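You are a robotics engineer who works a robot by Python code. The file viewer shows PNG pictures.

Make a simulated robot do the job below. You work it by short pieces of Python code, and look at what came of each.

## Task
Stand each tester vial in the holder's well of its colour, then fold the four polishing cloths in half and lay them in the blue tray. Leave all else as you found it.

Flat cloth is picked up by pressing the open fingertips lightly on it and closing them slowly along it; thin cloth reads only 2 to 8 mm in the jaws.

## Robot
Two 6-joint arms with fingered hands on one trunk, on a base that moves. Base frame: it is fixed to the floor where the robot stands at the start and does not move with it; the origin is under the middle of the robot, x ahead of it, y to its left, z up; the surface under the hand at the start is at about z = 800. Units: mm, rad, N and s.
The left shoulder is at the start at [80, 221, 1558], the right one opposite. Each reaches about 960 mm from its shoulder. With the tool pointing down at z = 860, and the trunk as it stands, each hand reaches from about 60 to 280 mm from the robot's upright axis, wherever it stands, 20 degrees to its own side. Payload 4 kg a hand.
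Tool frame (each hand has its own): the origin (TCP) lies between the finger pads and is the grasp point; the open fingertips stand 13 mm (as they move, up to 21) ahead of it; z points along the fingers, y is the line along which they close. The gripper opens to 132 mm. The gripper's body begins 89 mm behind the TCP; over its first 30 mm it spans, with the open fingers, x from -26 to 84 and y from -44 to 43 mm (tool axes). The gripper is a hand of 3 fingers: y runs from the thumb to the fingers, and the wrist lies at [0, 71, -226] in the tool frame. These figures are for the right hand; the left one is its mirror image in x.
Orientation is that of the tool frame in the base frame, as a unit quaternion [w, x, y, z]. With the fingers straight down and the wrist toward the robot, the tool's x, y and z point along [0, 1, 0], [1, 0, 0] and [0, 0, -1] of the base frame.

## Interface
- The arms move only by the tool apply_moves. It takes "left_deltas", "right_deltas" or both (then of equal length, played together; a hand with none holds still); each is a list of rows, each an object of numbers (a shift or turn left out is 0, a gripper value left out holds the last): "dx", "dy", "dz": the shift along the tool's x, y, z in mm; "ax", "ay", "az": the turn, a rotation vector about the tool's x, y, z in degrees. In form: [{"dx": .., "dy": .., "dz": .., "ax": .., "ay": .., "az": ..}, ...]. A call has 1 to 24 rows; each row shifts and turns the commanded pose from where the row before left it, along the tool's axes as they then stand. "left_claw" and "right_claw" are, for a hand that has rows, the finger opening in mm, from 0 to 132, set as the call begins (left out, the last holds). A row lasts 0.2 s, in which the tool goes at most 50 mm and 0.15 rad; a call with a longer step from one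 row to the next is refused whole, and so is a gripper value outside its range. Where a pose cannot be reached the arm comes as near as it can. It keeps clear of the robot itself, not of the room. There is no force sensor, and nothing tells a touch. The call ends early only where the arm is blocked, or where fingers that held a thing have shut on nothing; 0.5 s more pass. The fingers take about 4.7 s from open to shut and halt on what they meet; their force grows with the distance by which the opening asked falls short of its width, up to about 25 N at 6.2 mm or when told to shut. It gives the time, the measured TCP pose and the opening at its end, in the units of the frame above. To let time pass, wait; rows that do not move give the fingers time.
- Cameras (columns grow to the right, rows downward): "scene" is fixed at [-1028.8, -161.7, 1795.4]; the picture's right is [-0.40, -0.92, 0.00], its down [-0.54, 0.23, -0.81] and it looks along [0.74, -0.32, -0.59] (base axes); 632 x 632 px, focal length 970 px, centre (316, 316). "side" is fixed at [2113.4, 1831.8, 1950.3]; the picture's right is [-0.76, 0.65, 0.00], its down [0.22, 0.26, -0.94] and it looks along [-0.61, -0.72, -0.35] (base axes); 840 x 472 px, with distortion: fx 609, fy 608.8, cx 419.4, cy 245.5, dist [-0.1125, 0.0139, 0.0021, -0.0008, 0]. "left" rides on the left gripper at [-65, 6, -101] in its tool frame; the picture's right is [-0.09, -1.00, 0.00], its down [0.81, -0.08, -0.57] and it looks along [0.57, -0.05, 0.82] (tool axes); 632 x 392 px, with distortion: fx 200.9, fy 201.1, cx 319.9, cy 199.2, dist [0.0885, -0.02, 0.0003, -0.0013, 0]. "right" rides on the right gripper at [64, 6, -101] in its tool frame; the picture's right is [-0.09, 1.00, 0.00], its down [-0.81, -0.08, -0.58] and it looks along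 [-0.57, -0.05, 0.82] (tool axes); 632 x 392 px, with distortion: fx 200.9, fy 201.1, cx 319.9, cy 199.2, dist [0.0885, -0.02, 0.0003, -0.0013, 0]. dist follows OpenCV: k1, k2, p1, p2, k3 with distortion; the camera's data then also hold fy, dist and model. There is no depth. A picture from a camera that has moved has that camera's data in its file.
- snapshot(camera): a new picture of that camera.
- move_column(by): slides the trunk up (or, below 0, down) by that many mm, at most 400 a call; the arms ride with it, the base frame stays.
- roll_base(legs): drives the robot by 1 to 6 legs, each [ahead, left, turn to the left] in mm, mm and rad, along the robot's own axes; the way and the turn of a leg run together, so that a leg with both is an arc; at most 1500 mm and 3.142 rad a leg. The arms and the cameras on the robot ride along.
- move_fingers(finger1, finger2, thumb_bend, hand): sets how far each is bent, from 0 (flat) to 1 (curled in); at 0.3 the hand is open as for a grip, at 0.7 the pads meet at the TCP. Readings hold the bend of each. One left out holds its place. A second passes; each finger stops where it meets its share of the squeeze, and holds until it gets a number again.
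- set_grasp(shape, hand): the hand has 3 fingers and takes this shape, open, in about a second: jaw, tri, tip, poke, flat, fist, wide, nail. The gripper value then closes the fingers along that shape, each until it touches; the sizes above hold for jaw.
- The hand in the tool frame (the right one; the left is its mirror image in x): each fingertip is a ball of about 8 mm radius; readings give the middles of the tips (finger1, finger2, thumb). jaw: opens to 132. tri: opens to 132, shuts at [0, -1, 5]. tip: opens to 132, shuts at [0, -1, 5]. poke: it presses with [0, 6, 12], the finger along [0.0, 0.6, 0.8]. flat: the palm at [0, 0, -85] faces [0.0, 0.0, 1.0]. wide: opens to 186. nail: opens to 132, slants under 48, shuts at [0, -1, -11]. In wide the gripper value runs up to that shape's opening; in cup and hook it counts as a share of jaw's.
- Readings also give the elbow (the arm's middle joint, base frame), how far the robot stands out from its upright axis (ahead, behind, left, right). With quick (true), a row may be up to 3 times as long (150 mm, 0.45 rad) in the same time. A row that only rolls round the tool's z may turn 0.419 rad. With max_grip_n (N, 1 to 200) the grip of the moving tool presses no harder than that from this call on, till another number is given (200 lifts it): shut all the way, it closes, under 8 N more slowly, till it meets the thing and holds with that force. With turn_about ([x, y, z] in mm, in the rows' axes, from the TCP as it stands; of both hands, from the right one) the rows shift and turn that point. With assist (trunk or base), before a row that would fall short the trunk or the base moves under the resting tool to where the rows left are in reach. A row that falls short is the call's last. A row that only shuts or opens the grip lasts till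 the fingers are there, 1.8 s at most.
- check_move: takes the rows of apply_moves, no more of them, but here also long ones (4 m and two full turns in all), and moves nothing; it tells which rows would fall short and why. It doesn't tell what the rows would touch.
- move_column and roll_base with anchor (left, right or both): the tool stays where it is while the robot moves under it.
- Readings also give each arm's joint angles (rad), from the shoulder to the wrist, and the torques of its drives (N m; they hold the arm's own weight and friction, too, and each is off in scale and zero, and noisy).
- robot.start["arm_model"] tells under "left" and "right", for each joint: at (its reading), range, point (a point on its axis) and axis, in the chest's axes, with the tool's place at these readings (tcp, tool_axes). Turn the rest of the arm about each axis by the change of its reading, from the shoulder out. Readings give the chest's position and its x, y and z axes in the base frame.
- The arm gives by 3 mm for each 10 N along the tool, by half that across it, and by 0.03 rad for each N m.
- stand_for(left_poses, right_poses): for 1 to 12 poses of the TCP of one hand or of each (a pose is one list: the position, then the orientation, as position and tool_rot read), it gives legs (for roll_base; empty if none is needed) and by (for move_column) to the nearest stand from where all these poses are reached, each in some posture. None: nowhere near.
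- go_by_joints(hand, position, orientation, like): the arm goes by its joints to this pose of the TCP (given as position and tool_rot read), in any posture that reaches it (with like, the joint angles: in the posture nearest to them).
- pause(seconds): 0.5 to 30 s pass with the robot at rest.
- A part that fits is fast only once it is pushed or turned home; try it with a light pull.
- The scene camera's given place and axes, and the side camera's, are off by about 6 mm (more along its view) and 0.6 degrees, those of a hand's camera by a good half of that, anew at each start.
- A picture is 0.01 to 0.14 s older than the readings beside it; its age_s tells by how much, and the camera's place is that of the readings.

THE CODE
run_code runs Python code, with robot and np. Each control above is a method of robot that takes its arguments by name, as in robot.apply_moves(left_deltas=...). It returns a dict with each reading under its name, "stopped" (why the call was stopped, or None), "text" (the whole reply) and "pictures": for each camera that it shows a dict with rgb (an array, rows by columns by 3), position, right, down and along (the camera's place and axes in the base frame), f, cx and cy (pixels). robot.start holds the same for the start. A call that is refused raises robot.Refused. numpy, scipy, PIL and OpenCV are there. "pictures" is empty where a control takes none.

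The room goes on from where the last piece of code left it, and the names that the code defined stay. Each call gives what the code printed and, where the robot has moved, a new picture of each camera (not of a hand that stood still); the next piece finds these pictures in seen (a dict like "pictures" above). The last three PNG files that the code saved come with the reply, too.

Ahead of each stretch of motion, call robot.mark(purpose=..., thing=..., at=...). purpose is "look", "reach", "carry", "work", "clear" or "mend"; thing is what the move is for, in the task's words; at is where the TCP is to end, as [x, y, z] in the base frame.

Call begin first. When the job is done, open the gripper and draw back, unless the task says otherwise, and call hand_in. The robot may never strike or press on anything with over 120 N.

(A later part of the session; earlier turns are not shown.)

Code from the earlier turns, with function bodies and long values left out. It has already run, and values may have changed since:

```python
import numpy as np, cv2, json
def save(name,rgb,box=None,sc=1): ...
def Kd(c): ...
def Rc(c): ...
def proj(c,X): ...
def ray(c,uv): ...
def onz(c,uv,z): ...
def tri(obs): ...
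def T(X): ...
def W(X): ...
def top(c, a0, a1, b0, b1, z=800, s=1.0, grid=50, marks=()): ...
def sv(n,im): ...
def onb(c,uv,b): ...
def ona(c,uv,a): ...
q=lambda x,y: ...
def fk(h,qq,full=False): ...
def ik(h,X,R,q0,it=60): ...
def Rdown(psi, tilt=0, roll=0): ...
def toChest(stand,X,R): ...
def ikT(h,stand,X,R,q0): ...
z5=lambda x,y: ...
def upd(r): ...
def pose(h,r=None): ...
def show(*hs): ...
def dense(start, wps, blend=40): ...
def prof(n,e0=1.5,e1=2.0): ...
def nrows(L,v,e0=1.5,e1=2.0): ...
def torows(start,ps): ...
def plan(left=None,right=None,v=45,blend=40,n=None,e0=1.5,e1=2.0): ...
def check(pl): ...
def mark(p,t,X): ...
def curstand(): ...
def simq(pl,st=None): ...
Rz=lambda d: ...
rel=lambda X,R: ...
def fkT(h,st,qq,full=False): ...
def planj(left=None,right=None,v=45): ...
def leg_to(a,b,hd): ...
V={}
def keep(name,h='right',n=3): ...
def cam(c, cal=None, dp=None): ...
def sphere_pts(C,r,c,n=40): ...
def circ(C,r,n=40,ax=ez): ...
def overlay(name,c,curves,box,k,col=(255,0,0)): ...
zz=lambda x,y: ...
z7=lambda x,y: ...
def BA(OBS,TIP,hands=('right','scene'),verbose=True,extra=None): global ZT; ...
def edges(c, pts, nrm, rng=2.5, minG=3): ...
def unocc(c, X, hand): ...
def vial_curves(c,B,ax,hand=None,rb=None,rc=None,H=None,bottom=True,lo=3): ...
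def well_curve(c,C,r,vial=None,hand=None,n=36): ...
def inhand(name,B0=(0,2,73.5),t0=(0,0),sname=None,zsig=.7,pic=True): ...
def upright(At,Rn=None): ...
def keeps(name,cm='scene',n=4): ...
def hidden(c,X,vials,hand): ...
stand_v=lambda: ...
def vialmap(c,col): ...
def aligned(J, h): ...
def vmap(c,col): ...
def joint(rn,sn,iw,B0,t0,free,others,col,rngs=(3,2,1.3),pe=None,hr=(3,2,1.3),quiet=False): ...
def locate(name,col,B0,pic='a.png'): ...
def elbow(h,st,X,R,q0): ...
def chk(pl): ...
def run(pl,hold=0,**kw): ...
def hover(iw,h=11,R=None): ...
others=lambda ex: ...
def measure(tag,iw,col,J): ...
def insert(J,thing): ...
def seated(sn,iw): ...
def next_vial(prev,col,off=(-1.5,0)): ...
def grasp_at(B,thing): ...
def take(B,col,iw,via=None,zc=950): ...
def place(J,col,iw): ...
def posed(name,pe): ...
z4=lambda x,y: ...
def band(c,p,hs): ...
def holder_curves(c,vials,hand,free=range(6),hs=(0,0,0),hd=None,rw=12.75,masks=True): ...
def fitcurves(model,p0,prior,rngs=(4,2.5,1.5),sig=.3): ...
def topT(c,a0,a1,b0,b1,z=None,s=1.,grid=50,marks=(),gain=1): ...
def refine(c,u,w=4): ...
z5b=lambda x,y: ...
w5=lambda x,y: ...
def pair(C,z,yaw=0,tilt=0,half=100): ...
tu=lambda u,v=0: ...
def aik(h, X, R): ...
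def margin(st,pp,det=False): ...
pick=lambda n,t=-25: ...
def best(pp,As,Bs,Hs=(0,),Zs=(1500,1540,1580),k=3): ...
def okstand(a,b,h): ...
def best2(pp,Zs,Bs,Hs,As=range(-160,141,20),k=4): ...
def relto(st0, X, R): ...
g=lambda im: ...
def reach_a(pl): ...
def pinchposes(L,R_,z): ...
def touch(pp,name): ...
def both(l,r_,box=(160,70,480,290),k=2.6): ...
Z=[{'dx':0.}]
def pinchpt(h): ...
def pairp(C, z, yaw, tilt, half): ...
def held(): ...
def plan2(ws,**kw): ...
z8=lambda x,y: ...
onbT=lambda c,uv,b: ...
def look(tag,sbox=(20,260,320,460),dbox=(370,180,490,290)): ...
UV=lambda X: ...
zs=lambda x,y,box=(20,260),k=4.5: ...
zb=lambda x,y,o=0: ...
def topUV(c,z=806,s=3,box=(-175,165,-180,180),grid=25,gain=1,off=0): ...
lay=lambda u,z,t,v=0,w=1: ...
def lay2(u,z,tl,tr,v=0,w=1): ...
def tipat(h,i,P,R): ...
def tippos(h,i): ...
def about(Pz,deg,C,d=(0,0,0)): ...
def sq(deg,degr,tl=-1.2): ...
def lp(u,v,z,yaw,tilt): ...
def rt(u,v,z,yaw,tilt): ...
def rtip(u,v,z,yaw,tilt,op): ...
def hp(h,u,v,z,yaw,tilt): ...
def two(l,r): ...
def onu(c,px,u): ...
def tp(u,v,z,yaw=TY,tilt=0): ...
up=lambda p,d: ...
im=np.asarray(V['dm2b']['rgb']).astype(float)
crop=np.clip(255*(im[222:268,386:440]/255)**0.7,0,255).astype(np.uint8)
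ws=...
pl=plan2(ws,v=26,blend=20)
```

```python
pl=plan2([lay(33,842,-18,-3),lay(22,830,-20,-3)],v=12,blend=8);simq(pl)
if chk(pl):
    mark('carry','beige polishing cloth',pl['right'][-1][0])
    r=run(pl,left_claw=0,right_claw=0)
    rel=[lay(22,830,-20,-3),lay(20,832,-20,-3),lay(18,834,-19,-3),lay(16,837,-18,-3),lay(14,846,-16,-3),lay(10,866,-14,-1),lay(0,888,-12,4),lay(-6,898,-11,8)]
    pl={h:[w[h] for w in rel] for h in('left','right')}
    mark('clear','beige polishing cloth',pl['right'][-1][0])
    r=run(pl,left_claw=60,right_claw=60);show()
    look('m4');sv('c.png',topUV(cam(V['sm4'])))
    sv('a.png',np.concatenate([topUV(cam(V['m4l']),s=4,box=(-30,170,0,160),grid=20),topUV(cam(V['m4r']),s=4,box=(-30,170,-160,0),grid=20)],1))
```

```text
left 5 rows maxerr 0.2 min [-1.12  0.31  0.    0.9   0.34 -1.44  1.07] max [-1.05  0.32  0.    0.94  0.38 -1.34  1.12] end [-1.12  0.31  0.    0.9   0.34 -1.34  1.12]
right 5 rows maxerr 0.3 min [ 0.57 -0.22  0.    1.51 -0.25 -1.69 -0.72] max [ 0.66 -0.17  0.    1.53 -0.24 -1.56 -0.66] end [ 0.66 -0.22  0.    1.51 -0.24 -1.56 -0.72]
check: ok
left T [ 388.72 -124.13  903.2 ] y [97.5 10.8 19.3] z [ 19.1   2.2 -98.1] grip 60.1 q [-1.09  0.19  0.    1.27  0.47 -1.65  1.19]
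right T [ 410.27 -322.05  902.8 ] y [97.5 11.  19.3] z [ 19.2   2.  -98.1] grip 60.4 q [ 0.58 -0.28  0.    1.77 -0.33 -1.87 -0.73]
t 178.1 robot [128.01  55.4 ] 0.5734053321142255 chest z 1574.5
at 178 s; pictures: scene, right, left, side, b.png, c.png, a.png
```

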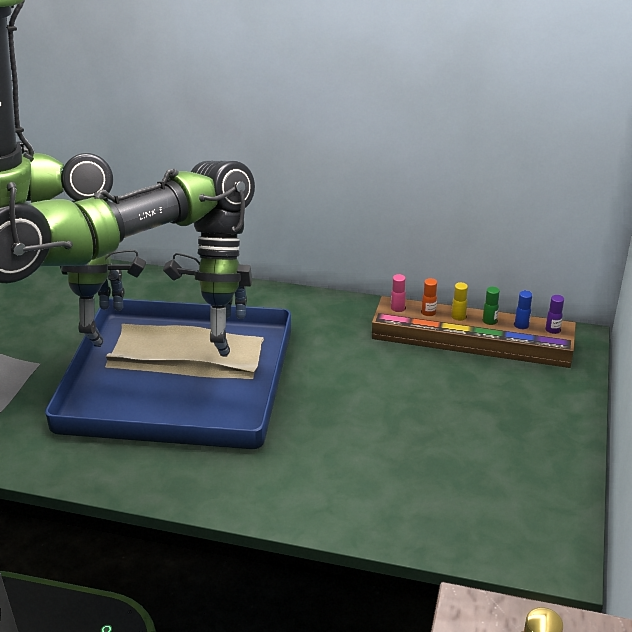

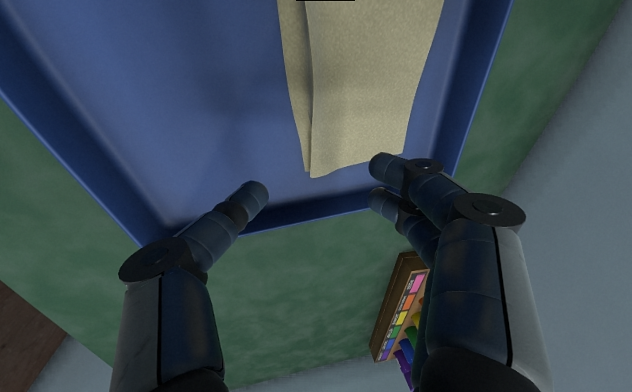

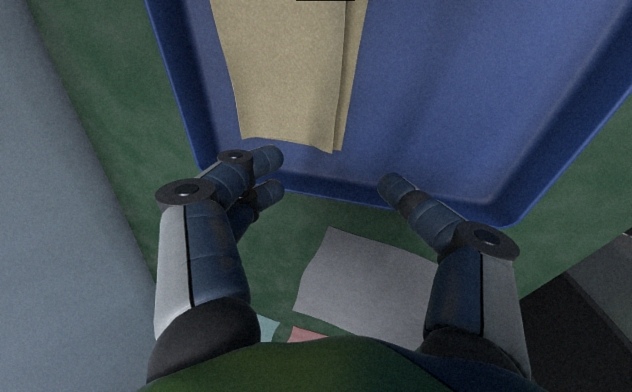

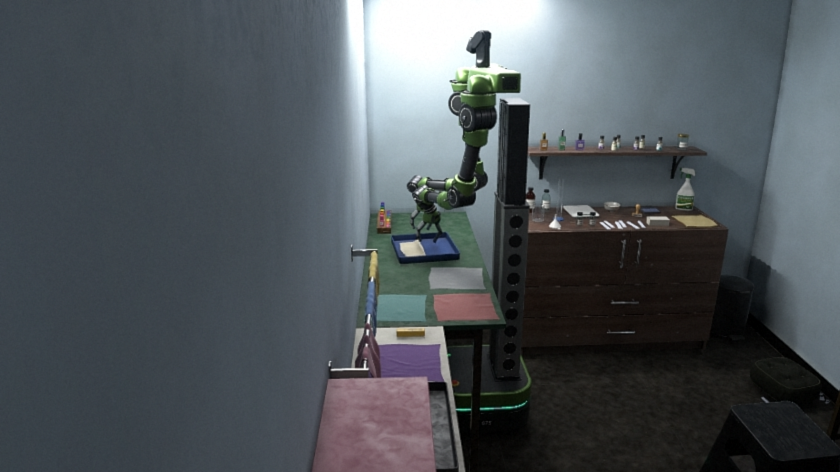

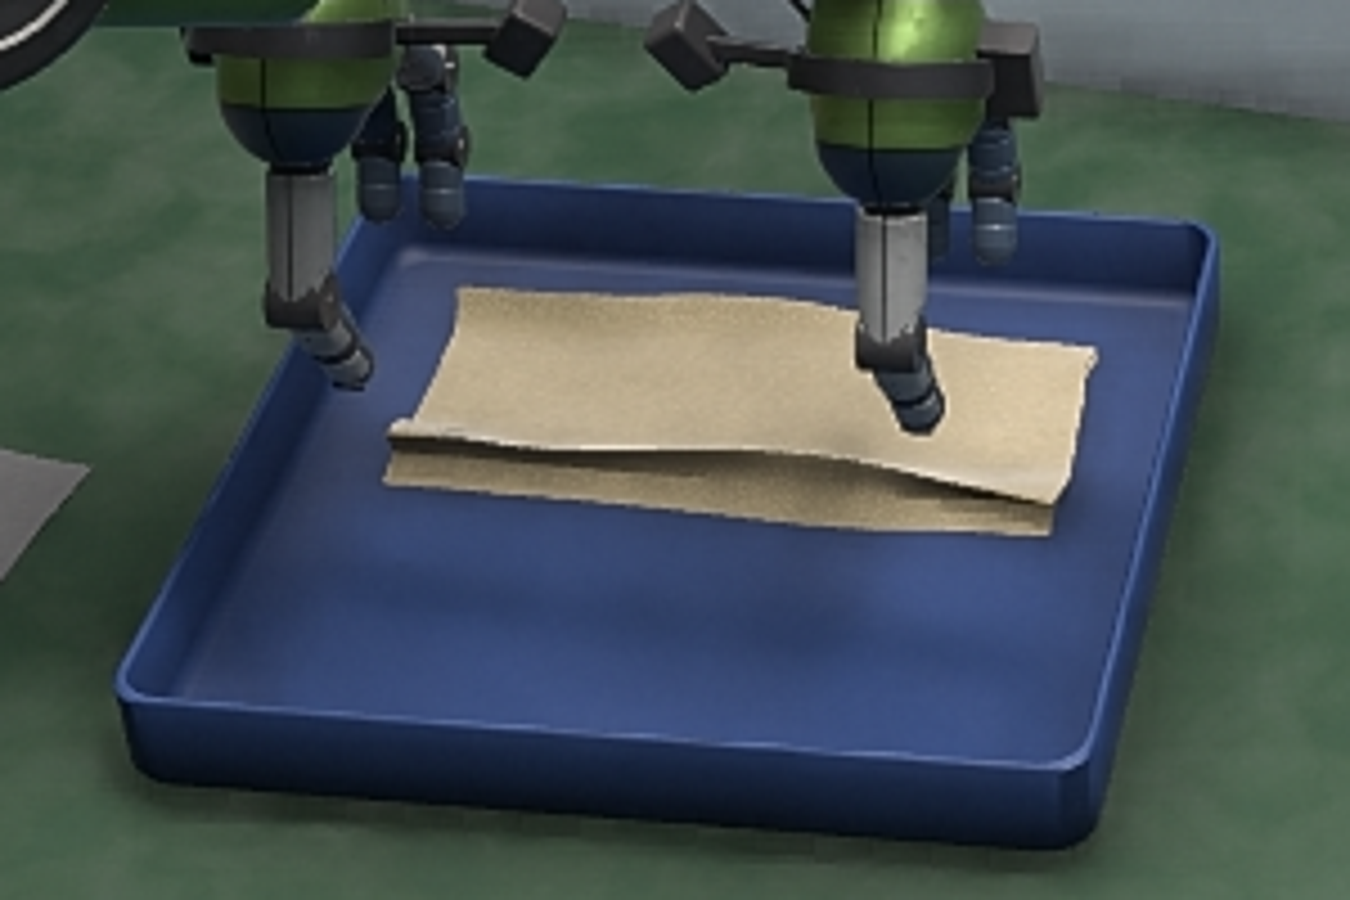

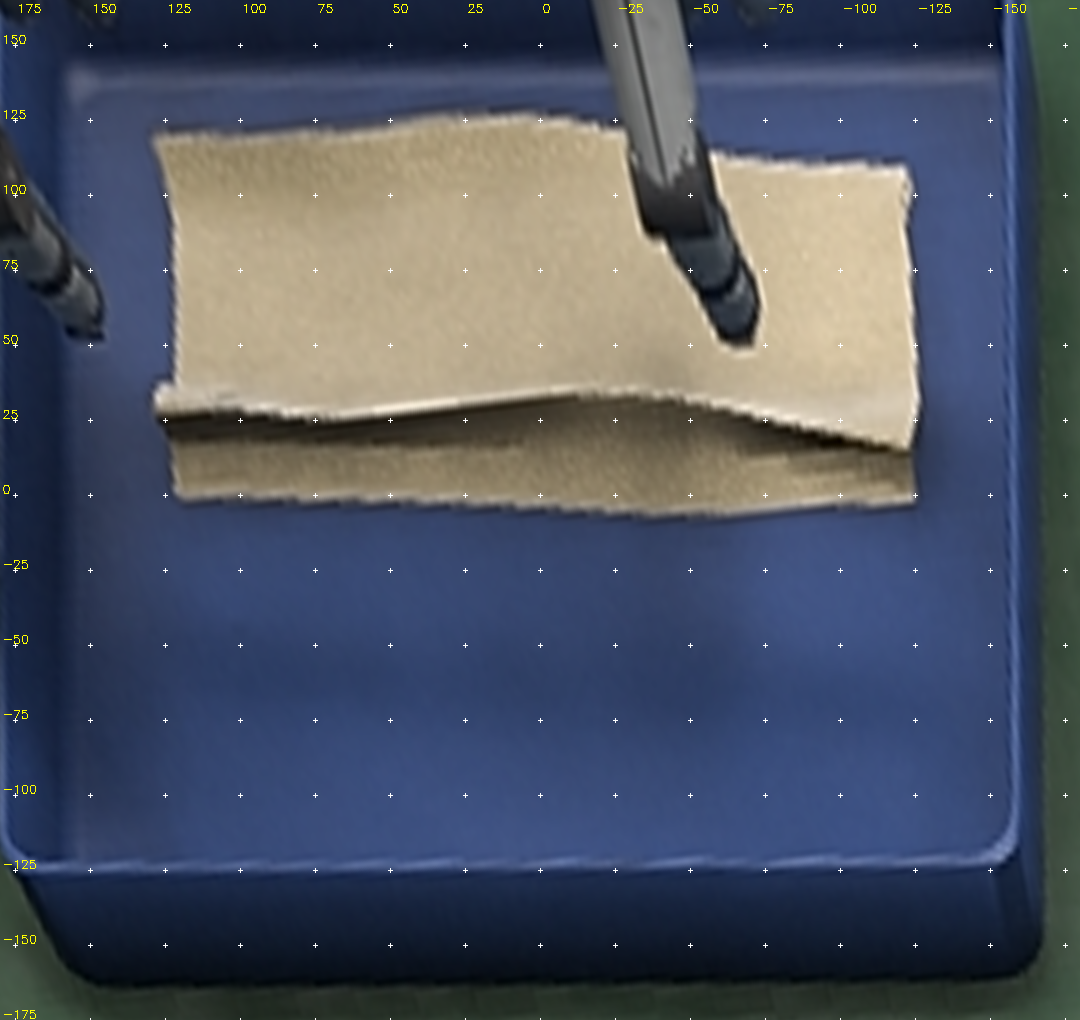

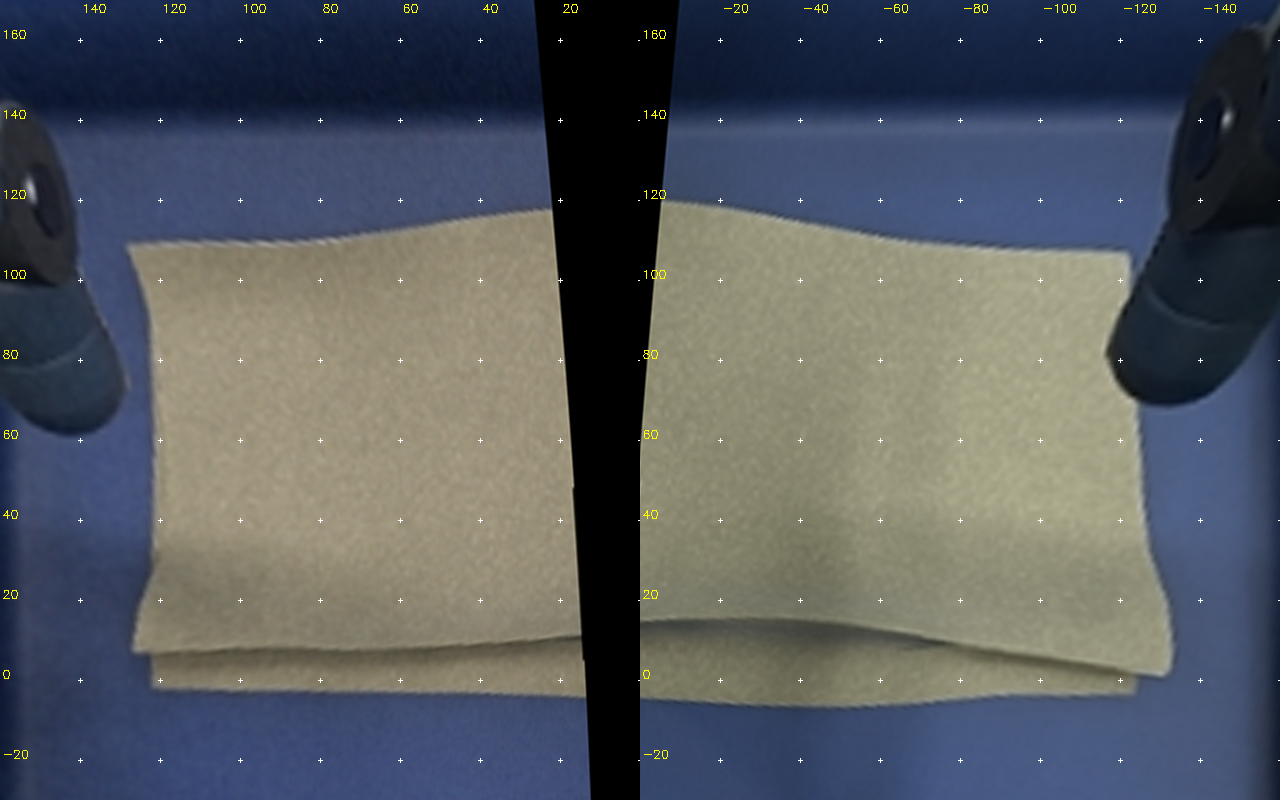

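```python
HALF=100
gp=[pair((264,133),813,-5,0),pair((290,120),950,-3,-20)]
near=[lay(-182,948,-14),lay(-180,908,-10),lay(-120,868,-6),lay(-45,850,-4),lay(-22,830,-2)]
far=[lay(178,950,-28),lay(176,908,-26),lay(118,868,-20),lay(48,852,-16),lay(22,835,-20)]
print('grey+near',best2(gp+near,[1540,1575],range(-100,101,25),[-20,-10,0,10],As=range(-120,121,20),k=6))
print('near',best2(near,[1540,1575],range(-150,101,25),[-20,-10,0,10],As=range(-120,121,20),k=6))
print('grey',best2(gp,[1575],range(-150,176,25),[-20,-10,0,10],As=range(-120,121,20),k=6))
```

```text
grey+near [(0.128, 120, 100, 0, 1540), (0.12, 100, 100, 0, 1540), (0.118, 80, 100, -20, 1575), (0.109, 60, 100, -20, 1575), (0.09, 120, 75, 0, 1575), (0.088, 40, 100, -20, 1575)]
near [(0.128, 120, 100, 0, 1540), (0.122, 100, 100, 0, 1540), (0.118, 80, 100, -20, 1575), (0.111, 60, 100, -20, 1575), (0.098, 100, 50, 10, 1540), (0.097, 60, 75, -20, 1575)]
grey [(0.287, 120, 150, 0, 1575), (0.28, 120, 175, 0, 1575), (0.267, 120, 125, 0, 1575), (0.247, 100, 150, 0, 1575), (0.245, 120, 100, 0, 1575), (0.243, 100, 175, 0, 1575)]
at 178 s; pictures: none, as the robot has not moved
```

```python
def vchk(st0,ws,quiet=False):
    st=curstand();dz=st[3]-st0[3]
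    W_=[{h:(lambda p:(p[0]+[0,0,dz],p[1]))(relto(st0,*w[h])) for h in w} for w in ws]
    pl={h:[w[h] for w in W_] for h in('left','right')}
    t=robot.check_move(**{h+'_deltas':torows(pose(h),p) for h,p in pl.items()})['text'];L=[l for l in t.split('\n') if 'short' in l]
    print(st0,[l[:170] for l in L] or 'ok');return not L
for st0 in[curstand(),(120,100,0,1575),(120,100,0,1540),(60,100,-20,1575),(80,100,-10,1575),(40,55,0,1575),(0,55,0,1575),(-30,-50,0,1575),(60,-50,0,1575)]:
    for t0 in(-14,-6):
        near=[lay(-100,945,-12),lay(-182,945,t0),lay(-180,908,t0*.6),lay(-120,868,-4),lay(-45,850,-3),lay(-22,830,-2)]
        print(t0,round(margin(st0,near),3),end=' ');vchk(st0,near)
```

```text
-14 0.006 (np.float64(128.00772071665423), np.float64(55.40246778733826), np.float64(0.5734053321142255), 1574.5) ['left hand would fall short: row 2, 3 (row 2: the arm would meet the other arm; short by 67.0 mm and 0.035 rad; another posture of the arm reaches the last pose; with assi', "right hand would fall short: row 2, 3 (row 2: the arm would meet the robot's body; short by 85.0 mm and 0.035 rad; another posture of the arm reaches the last pose; with "]
-6 0.006 (np.float64(128.00772071665423), np.float64(55.40246778733826), np.float64(0.5734053321142255), 1574.5) ['left hand would fall short: row 2 (row 2: the arm would meet the other arm; short by 59.0 mm and 0.07 rad; another posture of the arm reaches the last pose; with assist t', "right hand would fall short: row 2, 3 (row 2: the arm would meet the robot's body; short by 83.0 mm and 0.105 rad; another posture of the arm reaches the last pose; with "]
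-14 0.013 (120, 100, 0, 1575) ['left hand would fall short: row 2, 3 (row 2: the arm would meet the other arm; short by 81.0 mm and 0.035 rad; another posture of the arm reaches the last pose; with assi', 'right hand would fall short: row 3 (row 3: the arm would meet the other arm; short by 27.0 mm and 0.07 rad; another posture of the arm reaches the last pose; with assist ']
-6 0.013 (120, 100, 0, 1575) ['left hand would fall short: row 2, 3 (row 2: the arm would meet the other arm; short by 80.0 mm and 0.105 rad; another posture of the arm reaches the last pose; with assi', 'right hand would fall short: row 3 (row 3: the arm would meet the other arm; short by 26.0 mm and 0.035 rad; another posture of the arm reaches the last pose; with assist']
-14 0.092 (120, 100, 0, 1540) ['left hand would fall short: row 1, 2, 3 (row 1: the arm would meet the other arm; short by 8.0 mm and 0.0 rad; another posture of the arm reaches the last pose; with assi', 'right hand would fall short: row 3, 4 (row 3: the arm would meet the other arm; short by 37.0 mm and 0.105 rad; another posture of the arm reaches the last pose; with ass']
-6 0.092 (120, 100, 0, 1540) ['left hand would fall short: row 1, 2, 3 (row 1: the arm would meet the other arm; short by 8.0 mm and 0.0 rad; another posture of the arm reaches the last pose; with assi', 'right hand would fall short: row 3, 4 (row 3: the arm would meet the other arm; short by 36.0 mm and 0.035 rad; another posture of the arm reaches the last pose; with ass']
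-14 0.012 (60, 100, -20, 1575) ok
-6 0.012 (60, 100, -20, 1575) ok
-14 0.064 (80, 100, -10, 1575) ['left hand would fall short: row 2 (row 2: the arm would meet the other arm; short by 6.0 mm and 0.0 rad; another posture of the arm reaches the last pose; with assist the']
-6 0.064 (80, 100, -10, 1575) ok
-14 -0.013 (40, 55, 0, 1575) ok
-6 -0.013 (40, 55, 0, 1575) ok
-14 -0.116 (0, 55, 0, 1575) ['left hand would fall short: row 6 (row 6: the arm is stretched; short by 22.0 mm and 0.017 rad; the last pose is in reach with the trunk moved by -150.0 mm; with assist t']
-6 -0.116 (0, 55, 0, 1575) ['left hand would fall short: row 6 (row 6: the arm is stretched; short by 22.0 mm and 0.017 rad; the last pose is in reach with the trunk moved by -150.0 mm; with assist t']
-14 -0.137 (-30, -50, 0, 1575) ['right hand would fall short: row 1, 2 (row 1: joint 5 at its end (1 is at the shoulder); short by 47.0 mm and 0.0 rad; no clear posture reaches the last pose from here; i']
-6 -0.137 (-30, -50, 0, 1575) ['right hand would fall short: row 1, 2, 3, 4 (row 1: joint 5 at its end (1 is at the shoulder); short by 47.0 mm and 0.0 rad; no clear posture reaches the last pose from h']
-14 -0.217 (60, -50, 0, 1575) ["right hand would fall short: row 2, 3, 4 (row 2: the arm would meet the robot's body; short by 68.0 mm and 0.035 rad; no clear posture reaches the last pose from here; it"]
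-6 -0.17 (60, -50, 0, 1575) ["right hand would fall short: row 2, 3 (row 2: the arm would meet the robot's body; short by 71.0 mm and 0.105 rad; no clear posture reaches the last pose from here; it do"]
at 178 s; pictures: scene, side
```

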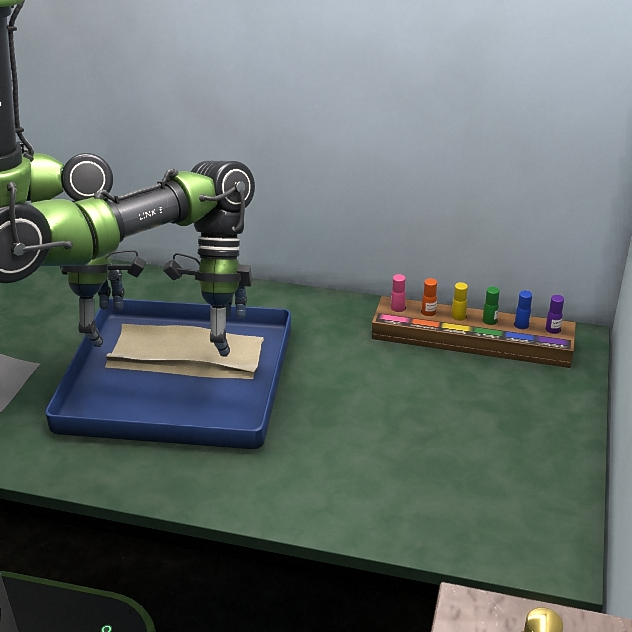

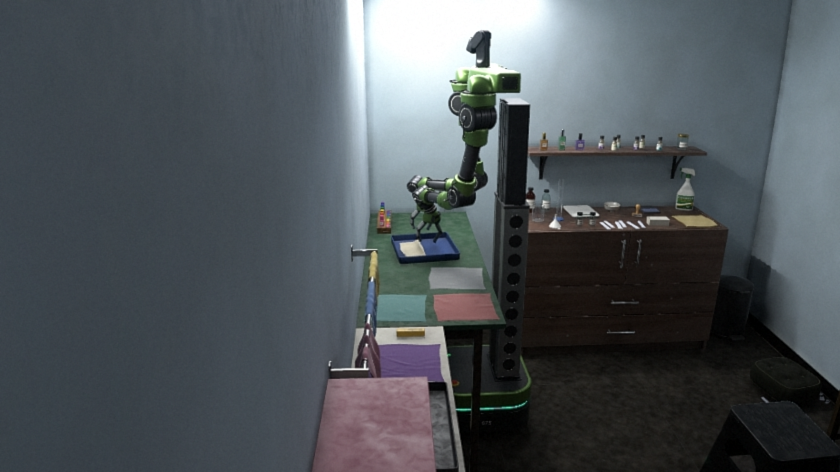

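```python
rp=[pair((264,432),813,0,0),pair((275,400),950,0,-16)]
near=[lay(-182,945,-10),lay(-180,908,-7),lay(-120,868,-5),lay(-45,850,-6),lay(-22,832,-8)]
res=best2(gp+rp+near,[1535,1555,1575],range(50,151,25),[-10,-5,0,5],As=range(20,101,20),k=14)
for m,*s in res:
    print(m,end=' ');vchk(tuple(s),[gp[1],gp[0],gp[1],pair((250,-60),955,3,-14)]+near+[pair((300,0),900,0,-5),pair((264,300),880,0,-3),rp[0],rp[1],pair((260,200),955,0,-16)])
```

```text
0.106 (100, 150, -10, 1535) ['left hand would fall short: row 5, 6, 11, 12, 14 (row 5: the arm would meet the other arm; short by 105.0 mm and 0.052 rad; another posture of the arm reaches the last po', "right hand would fall short: row 4, 5, 10, 11, 12, 13 (row 4: the arm would meet the robot's body; short by 13.0 mm and 0.017 rad; no clear posture reaches the last pose "]
0.104 (100, 125, -10, 1555) ['left hand would fall short: row 5, 11, 12, 13, 14 (row 5: the arm would meet the other arm; short by 80.0 mm and 0.035 rad; another posture of the arm reaches the last po', "right hand would fall short: row 5, 6, 10, 11, 12, 13 (row 5: the arm would meet the robot's body; short by 180.0 mm and 0.087 rad; no clear posture reaches the last pose"]
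0.104 (100, 125, -10, 1535) ['left hand would fall short: row 5, 6, 11, 12, 13, 14 (row 5: the arm would meet the other arm; short by 81.0 mm and 0.035 rad; another posture of the arm reaches the last', "right hand would fall short: row 5, 6, 7, 10, 11, 12, 13 (row 5: the arm would meet the robot's body; short by 182.0 mm and 0.087 rad; no clear posture reaches the last p"]
0.084 (100, 100, -5, 1535) ['left hand would fall short: row 5, 11, 12, 14 (row 5: the arm would meet the other arm; short by 74.0 mm and 0.035 rad; another posture of the arm reaches the last pose; ', "right hand would fall short: row 5, 10, 11, 12, 13 (row 5: the arm would meet the robot's body; short by 182.0 mm and 0.087 rad; no clear posture reaches the last pose fr"]
0.084 (80, 100, -5, 1535) ['left hand would fall short: row 5, 11, 12, 14 (row 5: the arm would meet the other arm; short by 68.0 mm and 0.035 rad; another posture of the arm reaches the last pose; ', "right hand would fall short: row 5, 6, 10, 11, 12 (row 5: the arm would meet the robot's body; short by 180.0 mm and 0.087 rad; no clear posture reaches the last pose fro"]
0.082 (100, 150, -10, 1555) ['left hand would fall short: row 5, 6, 11, 12, 14 (row 5: the arm would meet the other arm; short by 104.0 mm and 0.052 rad; another posture of the arm reaches the last po', "right hand would fall short: row 4, 5, 10, 11, 12, 13 (row 4: the arm would meet the robot's body; short by 13.0 mm and 0.017 rad; no clear posture reaches the last pose "]
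0.073 (100, 75, 0, 1535) ['left hand would fall short: row 5, 11, 12, 14 (row 5: the arm would meet the other arm; short by 66.0 mm and 0.017 rad; another posture of the arm reaches the last pose; ', "right hand would fall short: row 5, 10, 11, 12, 13 (row 5: the arm would meet the robot's body; short by 179.0 mm and 0.087 rad; no clear posture reaches the last pose fr"]
0.073 (80, 125, -10, 1555) ['left hand would fall short: row 5, 11, 12, 14 (row 5: the arm would meet the other arm; short by 68.0 mm and 0.035 rad; another posture of the arm reaches the last pose; ', "right hand would fall short: row 5, 10, 11, 12, 13 (row 5: the arm would meet the robot's body; short by 165.0 mm and 0.087 rad; no clear posture reaches the last pose fr"]
0.069 (80, 125, -10, 1535) ['left hand would fall short: row 5, 11, 12, 14 (row 5: the arm would meet the other arm; short by 71.0 mm and 0.035 rad; another posture of the arm reaches the last pose; ', 'right hand would fall short: row 4, 5, 6, 10, 11, 12, 13 (row 4: joint 5 at its end (1 is at the shoulder); short by 80.0 mm and 0.07 rad; no clear posture reaches the la']
0.063 (80, 75, 0, 1535) ['left hand would fall short: row 5, 11, 12, 14 (row 5: the arm would meet the other arm; short by 62.0 mm and 0.017 rad; another posture of the arm reaches the last pose; ', "right hand would fall short: row 5, 10, 11, 12 (row 5: the arm would meet the robot's body; short by 174.0 mm and 0.087 rad; no clear posture reaches the last pose from h"]
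0.061 (100, 100, -5, 1555) ['left hand would fall short: row 5, 11, 12, 14 (row 5: the arm would meet the other arm; short by 74.0 mm and 0.035 rad; another posture of the arm reaches the last pose; ', "right hand would fall short: row 5, 10, 11, 12, 13 (row 5: the arm would meet the robot's body; short by 182.0 mm and 0.087 rad; no clear posture reaches the last pose fr"]
0.061 (100, 100, -10, 1535) ['left hand would fall short: row 5, 11, 12, 13, 14 (row 5: the arm would meet the other arm; short by 56.0 mm and 0.017 rad; another posture of the arm reaches the last po', 'right hand would fall short: row 4, 5, 6, 10, 11, 12, 13 (row 4: joint 5 at its end (1 is at the shoulder); short by 11.0 mm and 0.017 rad; no clear posture reaches the l']
0.059 (80, 150, -10, 1535) ['left hand would fall short: row 5, 6, 11, 12, 14 (row 5: the arm would meet the other arm; short by 95.0 mm and 0.035 rad; another posture of the arm reaches the last pos', 'right hand would fall short: row 4, 5, 6, 10, 11, 12 (row 4: joint 5 at its end (1 is at the shoulder); short by 80.0 mm and 0.07 rad; no clear posture reaches the last p']
0.059 (60, 100, -5, 1535) ['left hand would fall short: row 5, 11, 12, 14 (row 5: the arm would meet the other arm; short by 60.0 mm and 0.017 rad; another posture of the arm reaches the last pose; ', 'right hand would fall short: row 4, 5, 10, 11, 12 (row 4: joint 5 at its end (1 is at the shoulder); short by 80.0 mm and 0.07 rad; no clear posture reaches the last pose']
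at 178 s; pictures: scene, side
```

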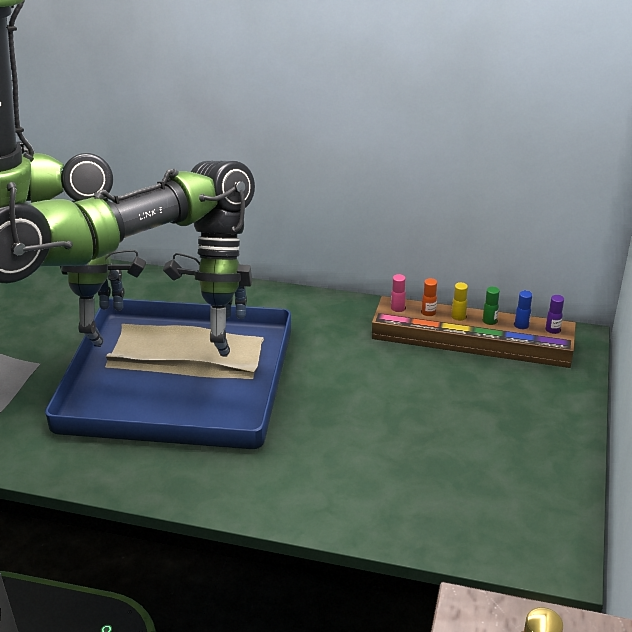

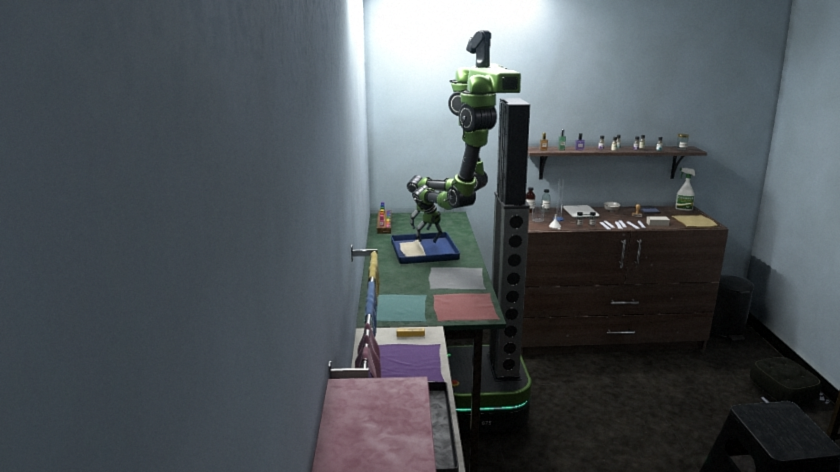

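```python
gpp=pinchposes((279.5,233),(263.3,32.3),868)
pl=plan2([pair((365,-90),900,3,-8),gpp],v=45,blend=80);simq(pl)
ok=chk(pl)
far=[lay(178,955,-28),lay(176,914,-26),lay(114,870,-20),lay(40,852,-16),lay(30,845,-18)]
vchk(curstand(),[pair((365,-90),900,3,-8),gpp,pinchposes((279.5,233),(263.3,32.3),813),pair((290,125),900,-4,-8),pair((345,60),958,-2,-20),pair((480,-150),962,4,-26)]+far)
if ok:
    mark('reach','grey polishing cloth',gpp['right'][0])
    r=run(pl,left_claw=60,right_claw=60);show()
    keep('g0r',n=3);keep('g0l','left',n=3)
    sv('a.png',np.concatenate([topT(cam(V['g0l']),100,430,130,300,s=3.5,grid=25),topT(cam(V['g0r']),100,430,-40,130,s=3.5,grid=25)],1))
```

```text
left 11 rows maxerr 0.3 min [-1.08 -0.55  0.    1.31  0.16 -1.93  0.24] max [-0.33  0.16  0.    1.81  0.48 -1.67  1.17] end [-0.33 -0.55  0.    1.81  0.16 -1.93  0.24]
right 11 rows maxerr 0.1 min [-1.   -0.5   0.    1.69 -0.32 -1.97 -0.68] max [ 0.55 -0.31  0.    1.87  0.61 -1.68  1.05] end [-1.   -0.35  0.    1.69  0.61 -1.68  1.05]
check: ok
(np.float64(128.00772071665423), np.float64(55.40246778733826), np.float64(0.5734053321142255), 1574.5) ok
left T [279.28 232.74 868.4 ] y [99.7 -7.9  1. ] z [   1.     0.1 -100. ] grip 60.1 q [-0.32 -0.55  0.    1.81  0.16 -1.93  0.24]
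right T [262.39  31.81 868.  ] y [99.7 -7.9  1. ] z [   1.    -0.3 -100. ] grip 60.4 q [-1.   -0.35  0.    1.69  0.6  -1.68  1.05]
t 181.7 robot [128.01  55.4 ] 0.5734053321142255 chest z 1574.5
at 182 s; pictures: scene, right, left, side, a.png
```

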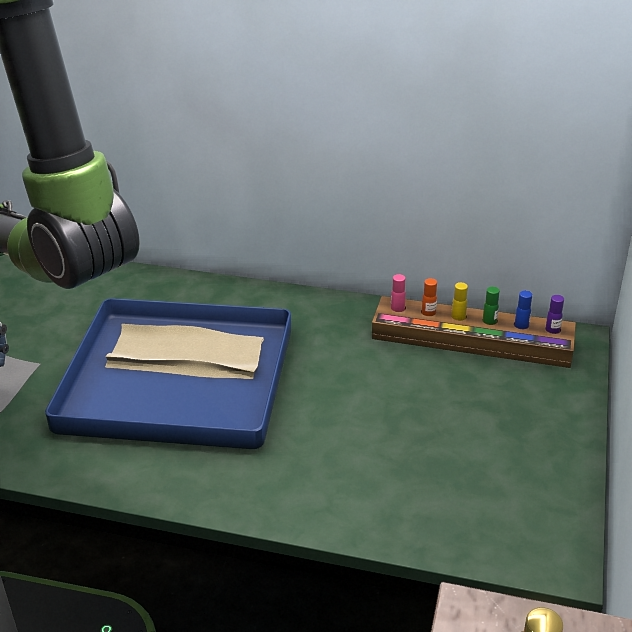

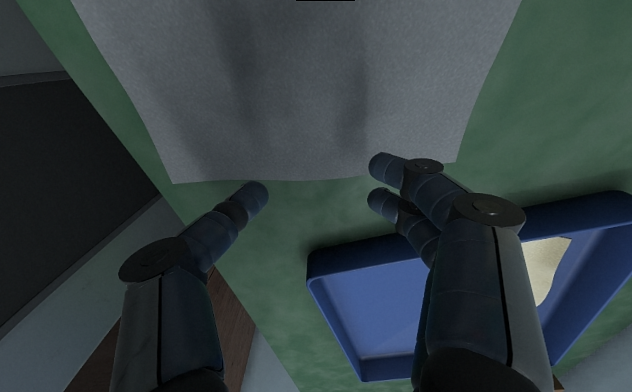

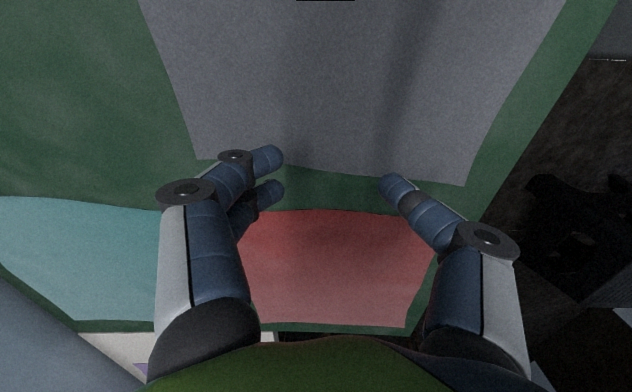

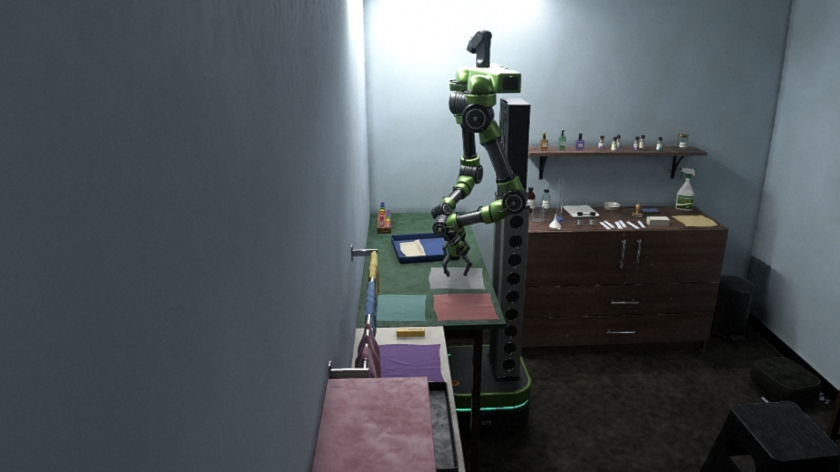

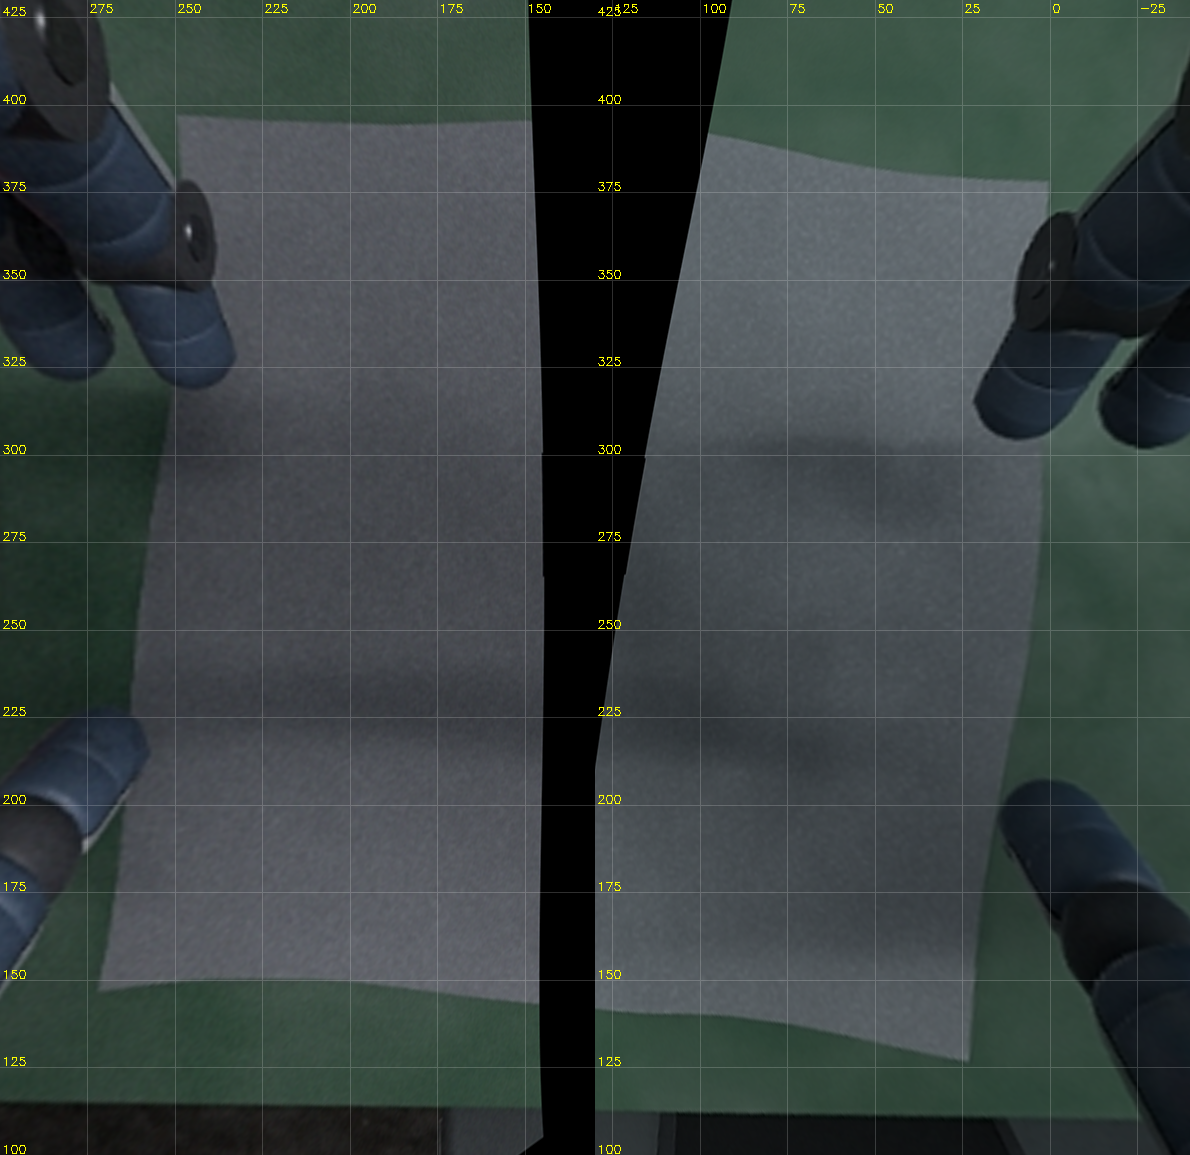

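```python
def press_pinch(pp,name,n=11):
    pl={}
    for h in pp:
        X=pose(h)[0];zt=pp[h][0][2];H=X[2]-zt
        pl[h]=[(np.r_[X[:2]*(1-s)+s*pp[h][0][:2],zt+dz],pp[h][1]) for s,dz in zip([.4,.85,1,1,1,1],[H*.8,H*.48,H*.2,4.5,1,0])]
    simq(pl)
    if not chk(pl): return
    mark('reach',name+' polishing cloth',pp['right'][0])
    r=run(pl);show()
    for h in pp:print([tippos(h,i).round(1) for i in range(3)])
    if r.get('bad') or any(pose(h)[0][2]>817 for h in pp): print('not down');return
    r=upd(robot.apply_moves(left_deltas=Z*n,right_deltas=Z*n,left_claw=0,right_claw=0,max_grip_n=20));print(r['stopped']);show()
    for h in pp:print([tippos(h,i).round(1) for i in range(3)])
    return r
r=press_pinch(pinchposes((279.5,232),(262.7,29.6),812.7),'grey',n=9)
keep('g1r',n=3);keep('g1l','left',n=3)
sv('a.png',np.concatenate([topT(cam(V['g1l']),130,410,130,300,s=3.5,grid=25,gain=1.5),topT(cam(V['g1r']),130,410,-40,130,s=3.5,grid=25,gain=1.5)],1))
```

```text
left 6 rows maxerr 0.2 min [-0.34 -0.54  0.    1.59  0.16 -1.9   0.22] max [-0.33 -0.48  0.    1.77  0.16 -1.79  0.24] end [-0.34 -0.48  0.    1.59  0.16 -1.79  0.22]
right 6 rows maxerr 0.2 min [-1.   -0.35  0.    1.47  0.6  -1.65  0.96] max [-0.99 -0.3   0.    1.65  0.6  -1.55  1.03] end [-0.99 -0.3   0.    1.47  0.6  -1.55  0.96]
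check: ok
left T [279.21 231.68 814.6 ] y [99.7 -7.9  1.1] z [   1.1    0.3 -100. ] grip 59.7 q [-0.33 -0.48  0.    1.6   0.16 -1.79  0.23]
right T [263.54  29.8  814.4 ] y [99.6 -8.5  1.1] z [   1.1   -0.1 -100. ] grip 60.1 q [-0.99 -0.3   0.    1.48  0.59 -1.55  0.95]
t 183.4 robot [128.01  55.4 ] 0.5734053321142255 chest z 1574.7
[array([316. , 216.4, 810.6]), array([318.6, 241.1, 809.8]), array([240.3, 234.8, 809.9])]
[array([302.9,  38.7, 809.6]), array([300.4,  15. , 809.6]), array([224.4,  33.2, 810.5])]
None
left T [279.89 231.45 814.3 ] y [99.7 -7.9  1.1] z [   1.1   -0.1 -100. ] grip 13.2 q [-0.33 -0.48  0.    1.6   0.15 -1.79  0.22]
right T [264.58  30.09 813.6 ] y [99.6 -8.4  1.2] z [   1.2    0.  -100. ] grip 10.2 q [-0.99 -0.3   0.    1.48  0.59 -1.55  0.95]
t 189.6 robot [128.01  55.4 ] 0.5734053321142255 chest z 1574.6
[array([283.9, 220.2, 811.1]), array([286.6, 243.3, 811.9]), array([269.4, 232.3, 813.5])]
[array([287.1,  40.5, 809.9]), array([288.7,  16.3, 809.9]), array([274.1,  28.9, 814.9])]
at 190 s; pictures: scene, right, left, side, a.png
```

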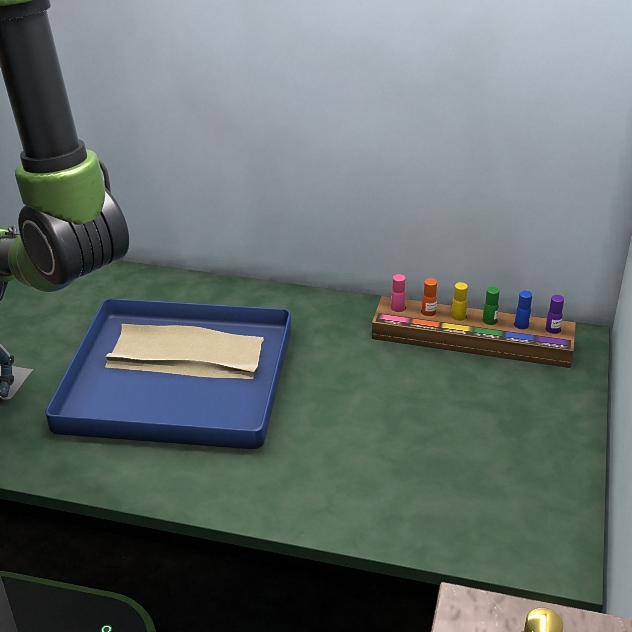

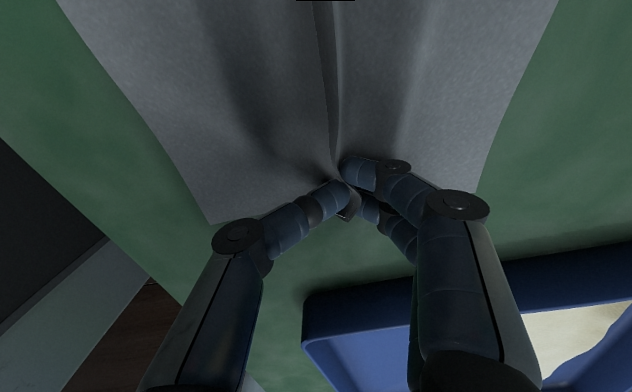

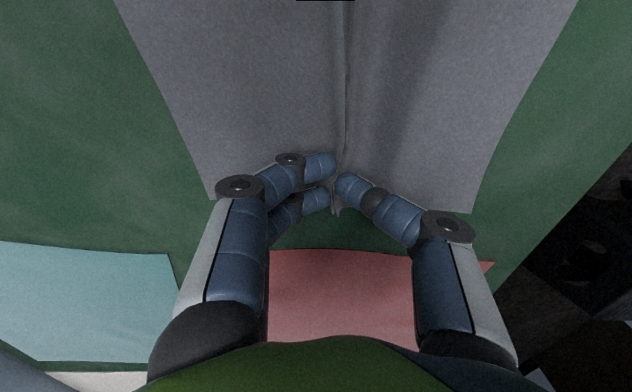

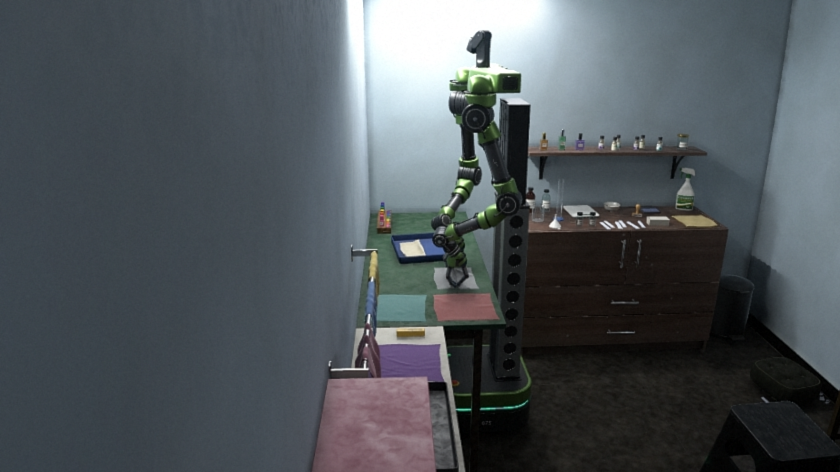

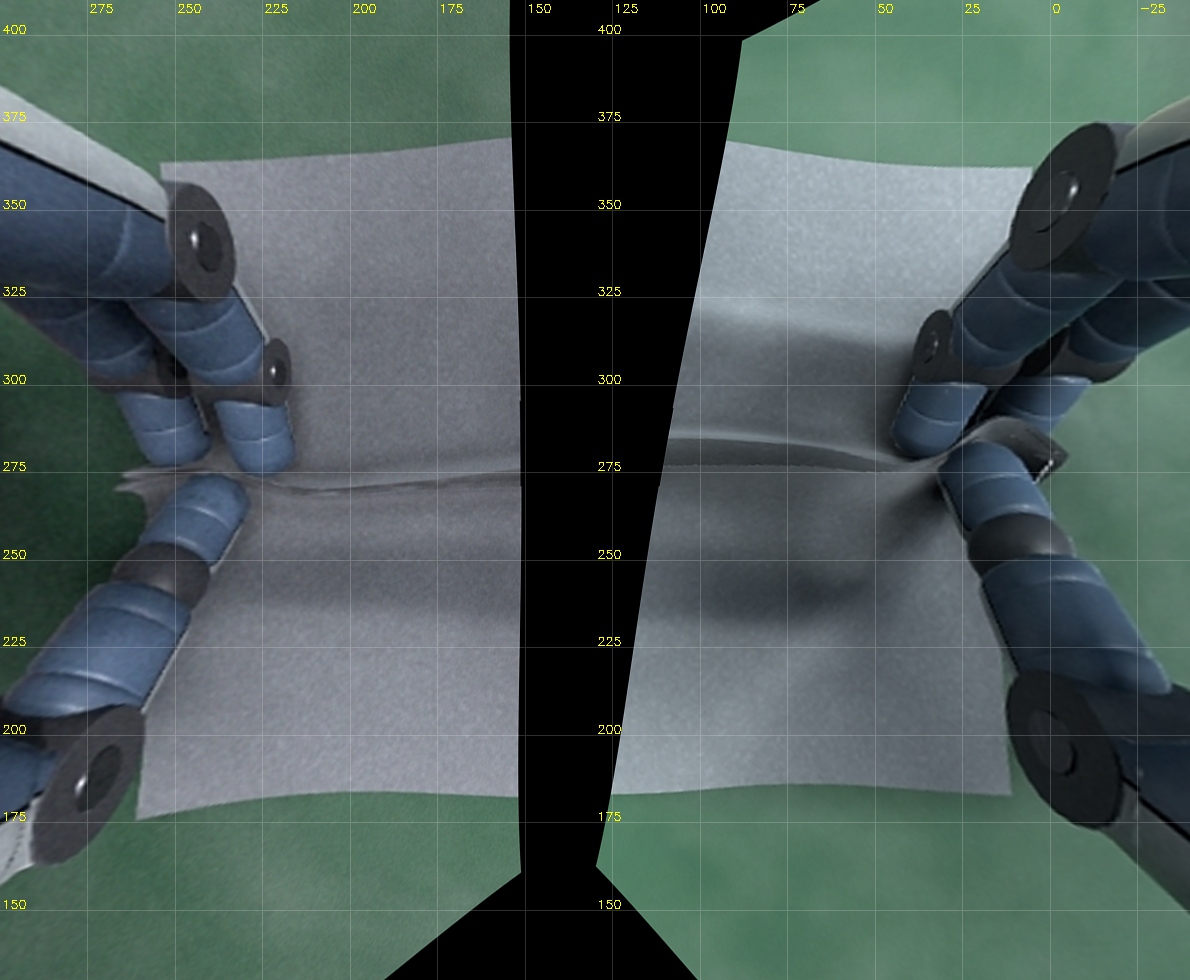

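```python
PP={h:pinchpt(h) for h in('left','right')};C0,yw0,HALF=held();print(PP,C0,yw0,HALF)
ws=[pairp((288,131),880,yw0,-5,HALF),pairp((325,95),958,-2,-17,HALF+.5),pairp((470,-130),968,4,-26,HALF+1),lay(178,960,-28,0)]
pl=plan2(ws,v=42,blend=50);simq(pl);reach_a(pl)
if chk(pl):
    mark('carry','grey polishing cloth',pl['right'][-1][0])
    r=run(pl,left_claw=0,right_claw=0);show()
    look('g2',sbox=(20,170,320,410))
    PP={h:pinchpt(h) for h in('left','right')};C0,yw0,H2=held();print(PP,UV(C0),yw0,H2)
```

```text
{'left': array([ 0. , -2.6,  1.8]), 'right': array([ 0.  , 16.45,  1.4 ])} [279.15 130.18 812.43] 1.036344495933766 101.48640242086223
left 16 rows maxerr 0.0 min [-0.93 -0.62  0.    1.21  0.17 -1.88  0.25] max [-0.32  0.35  0.    2.13  0.25 -1.68  1.03] end [-0.89  0.35  0.    1.21  0.18 -1.68  1.  ]
right 16 rows maxerr 0.2 min [-1.03 -0.6   0.    1.56 -0.11 -1.86 -0.57] max [ 0.45 -0.06  0.    2.13  0.58 -1.59  1.07] end [ 0.45 -0.06  0.    1.7  -0.11 -1.82 -0.57]
left furthest toward wall [577.71 618.23 557.06]
right furthest toward wall [583.95 624.55 547.77]
check: ok
left T [ 569.81 -110.51  960.9 ] y [88.   9.2 46.7] z [ 46.4   5.1 -88.4] grip 8.6 q [-0.89  0.34  0.    1.22  0.18 -1.68  1.  ]
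right T [ 577.07 -316.42  949.7 ] y [88.   9.9 46.5] z [ 46.2   4.9 -88.5] grip 8.9 q [ 0.44 -0.06  0.    1.7  -0.12 -1.82 -0.56]
t 193.4 robot [128.01  55.4 ] 0.5161095526011432 chest z 1574.5
{'left': array([ 0.  , -2.2 ,  2.38]), 'right': array([ 0.  , 15.98,  1.5 ])} [[177.3  -1.4 956.8]] 6.3848243823581345 102.72280803890825
at 194 s; pictures: scene, right, left, side, a.png, b.png, c.png
```

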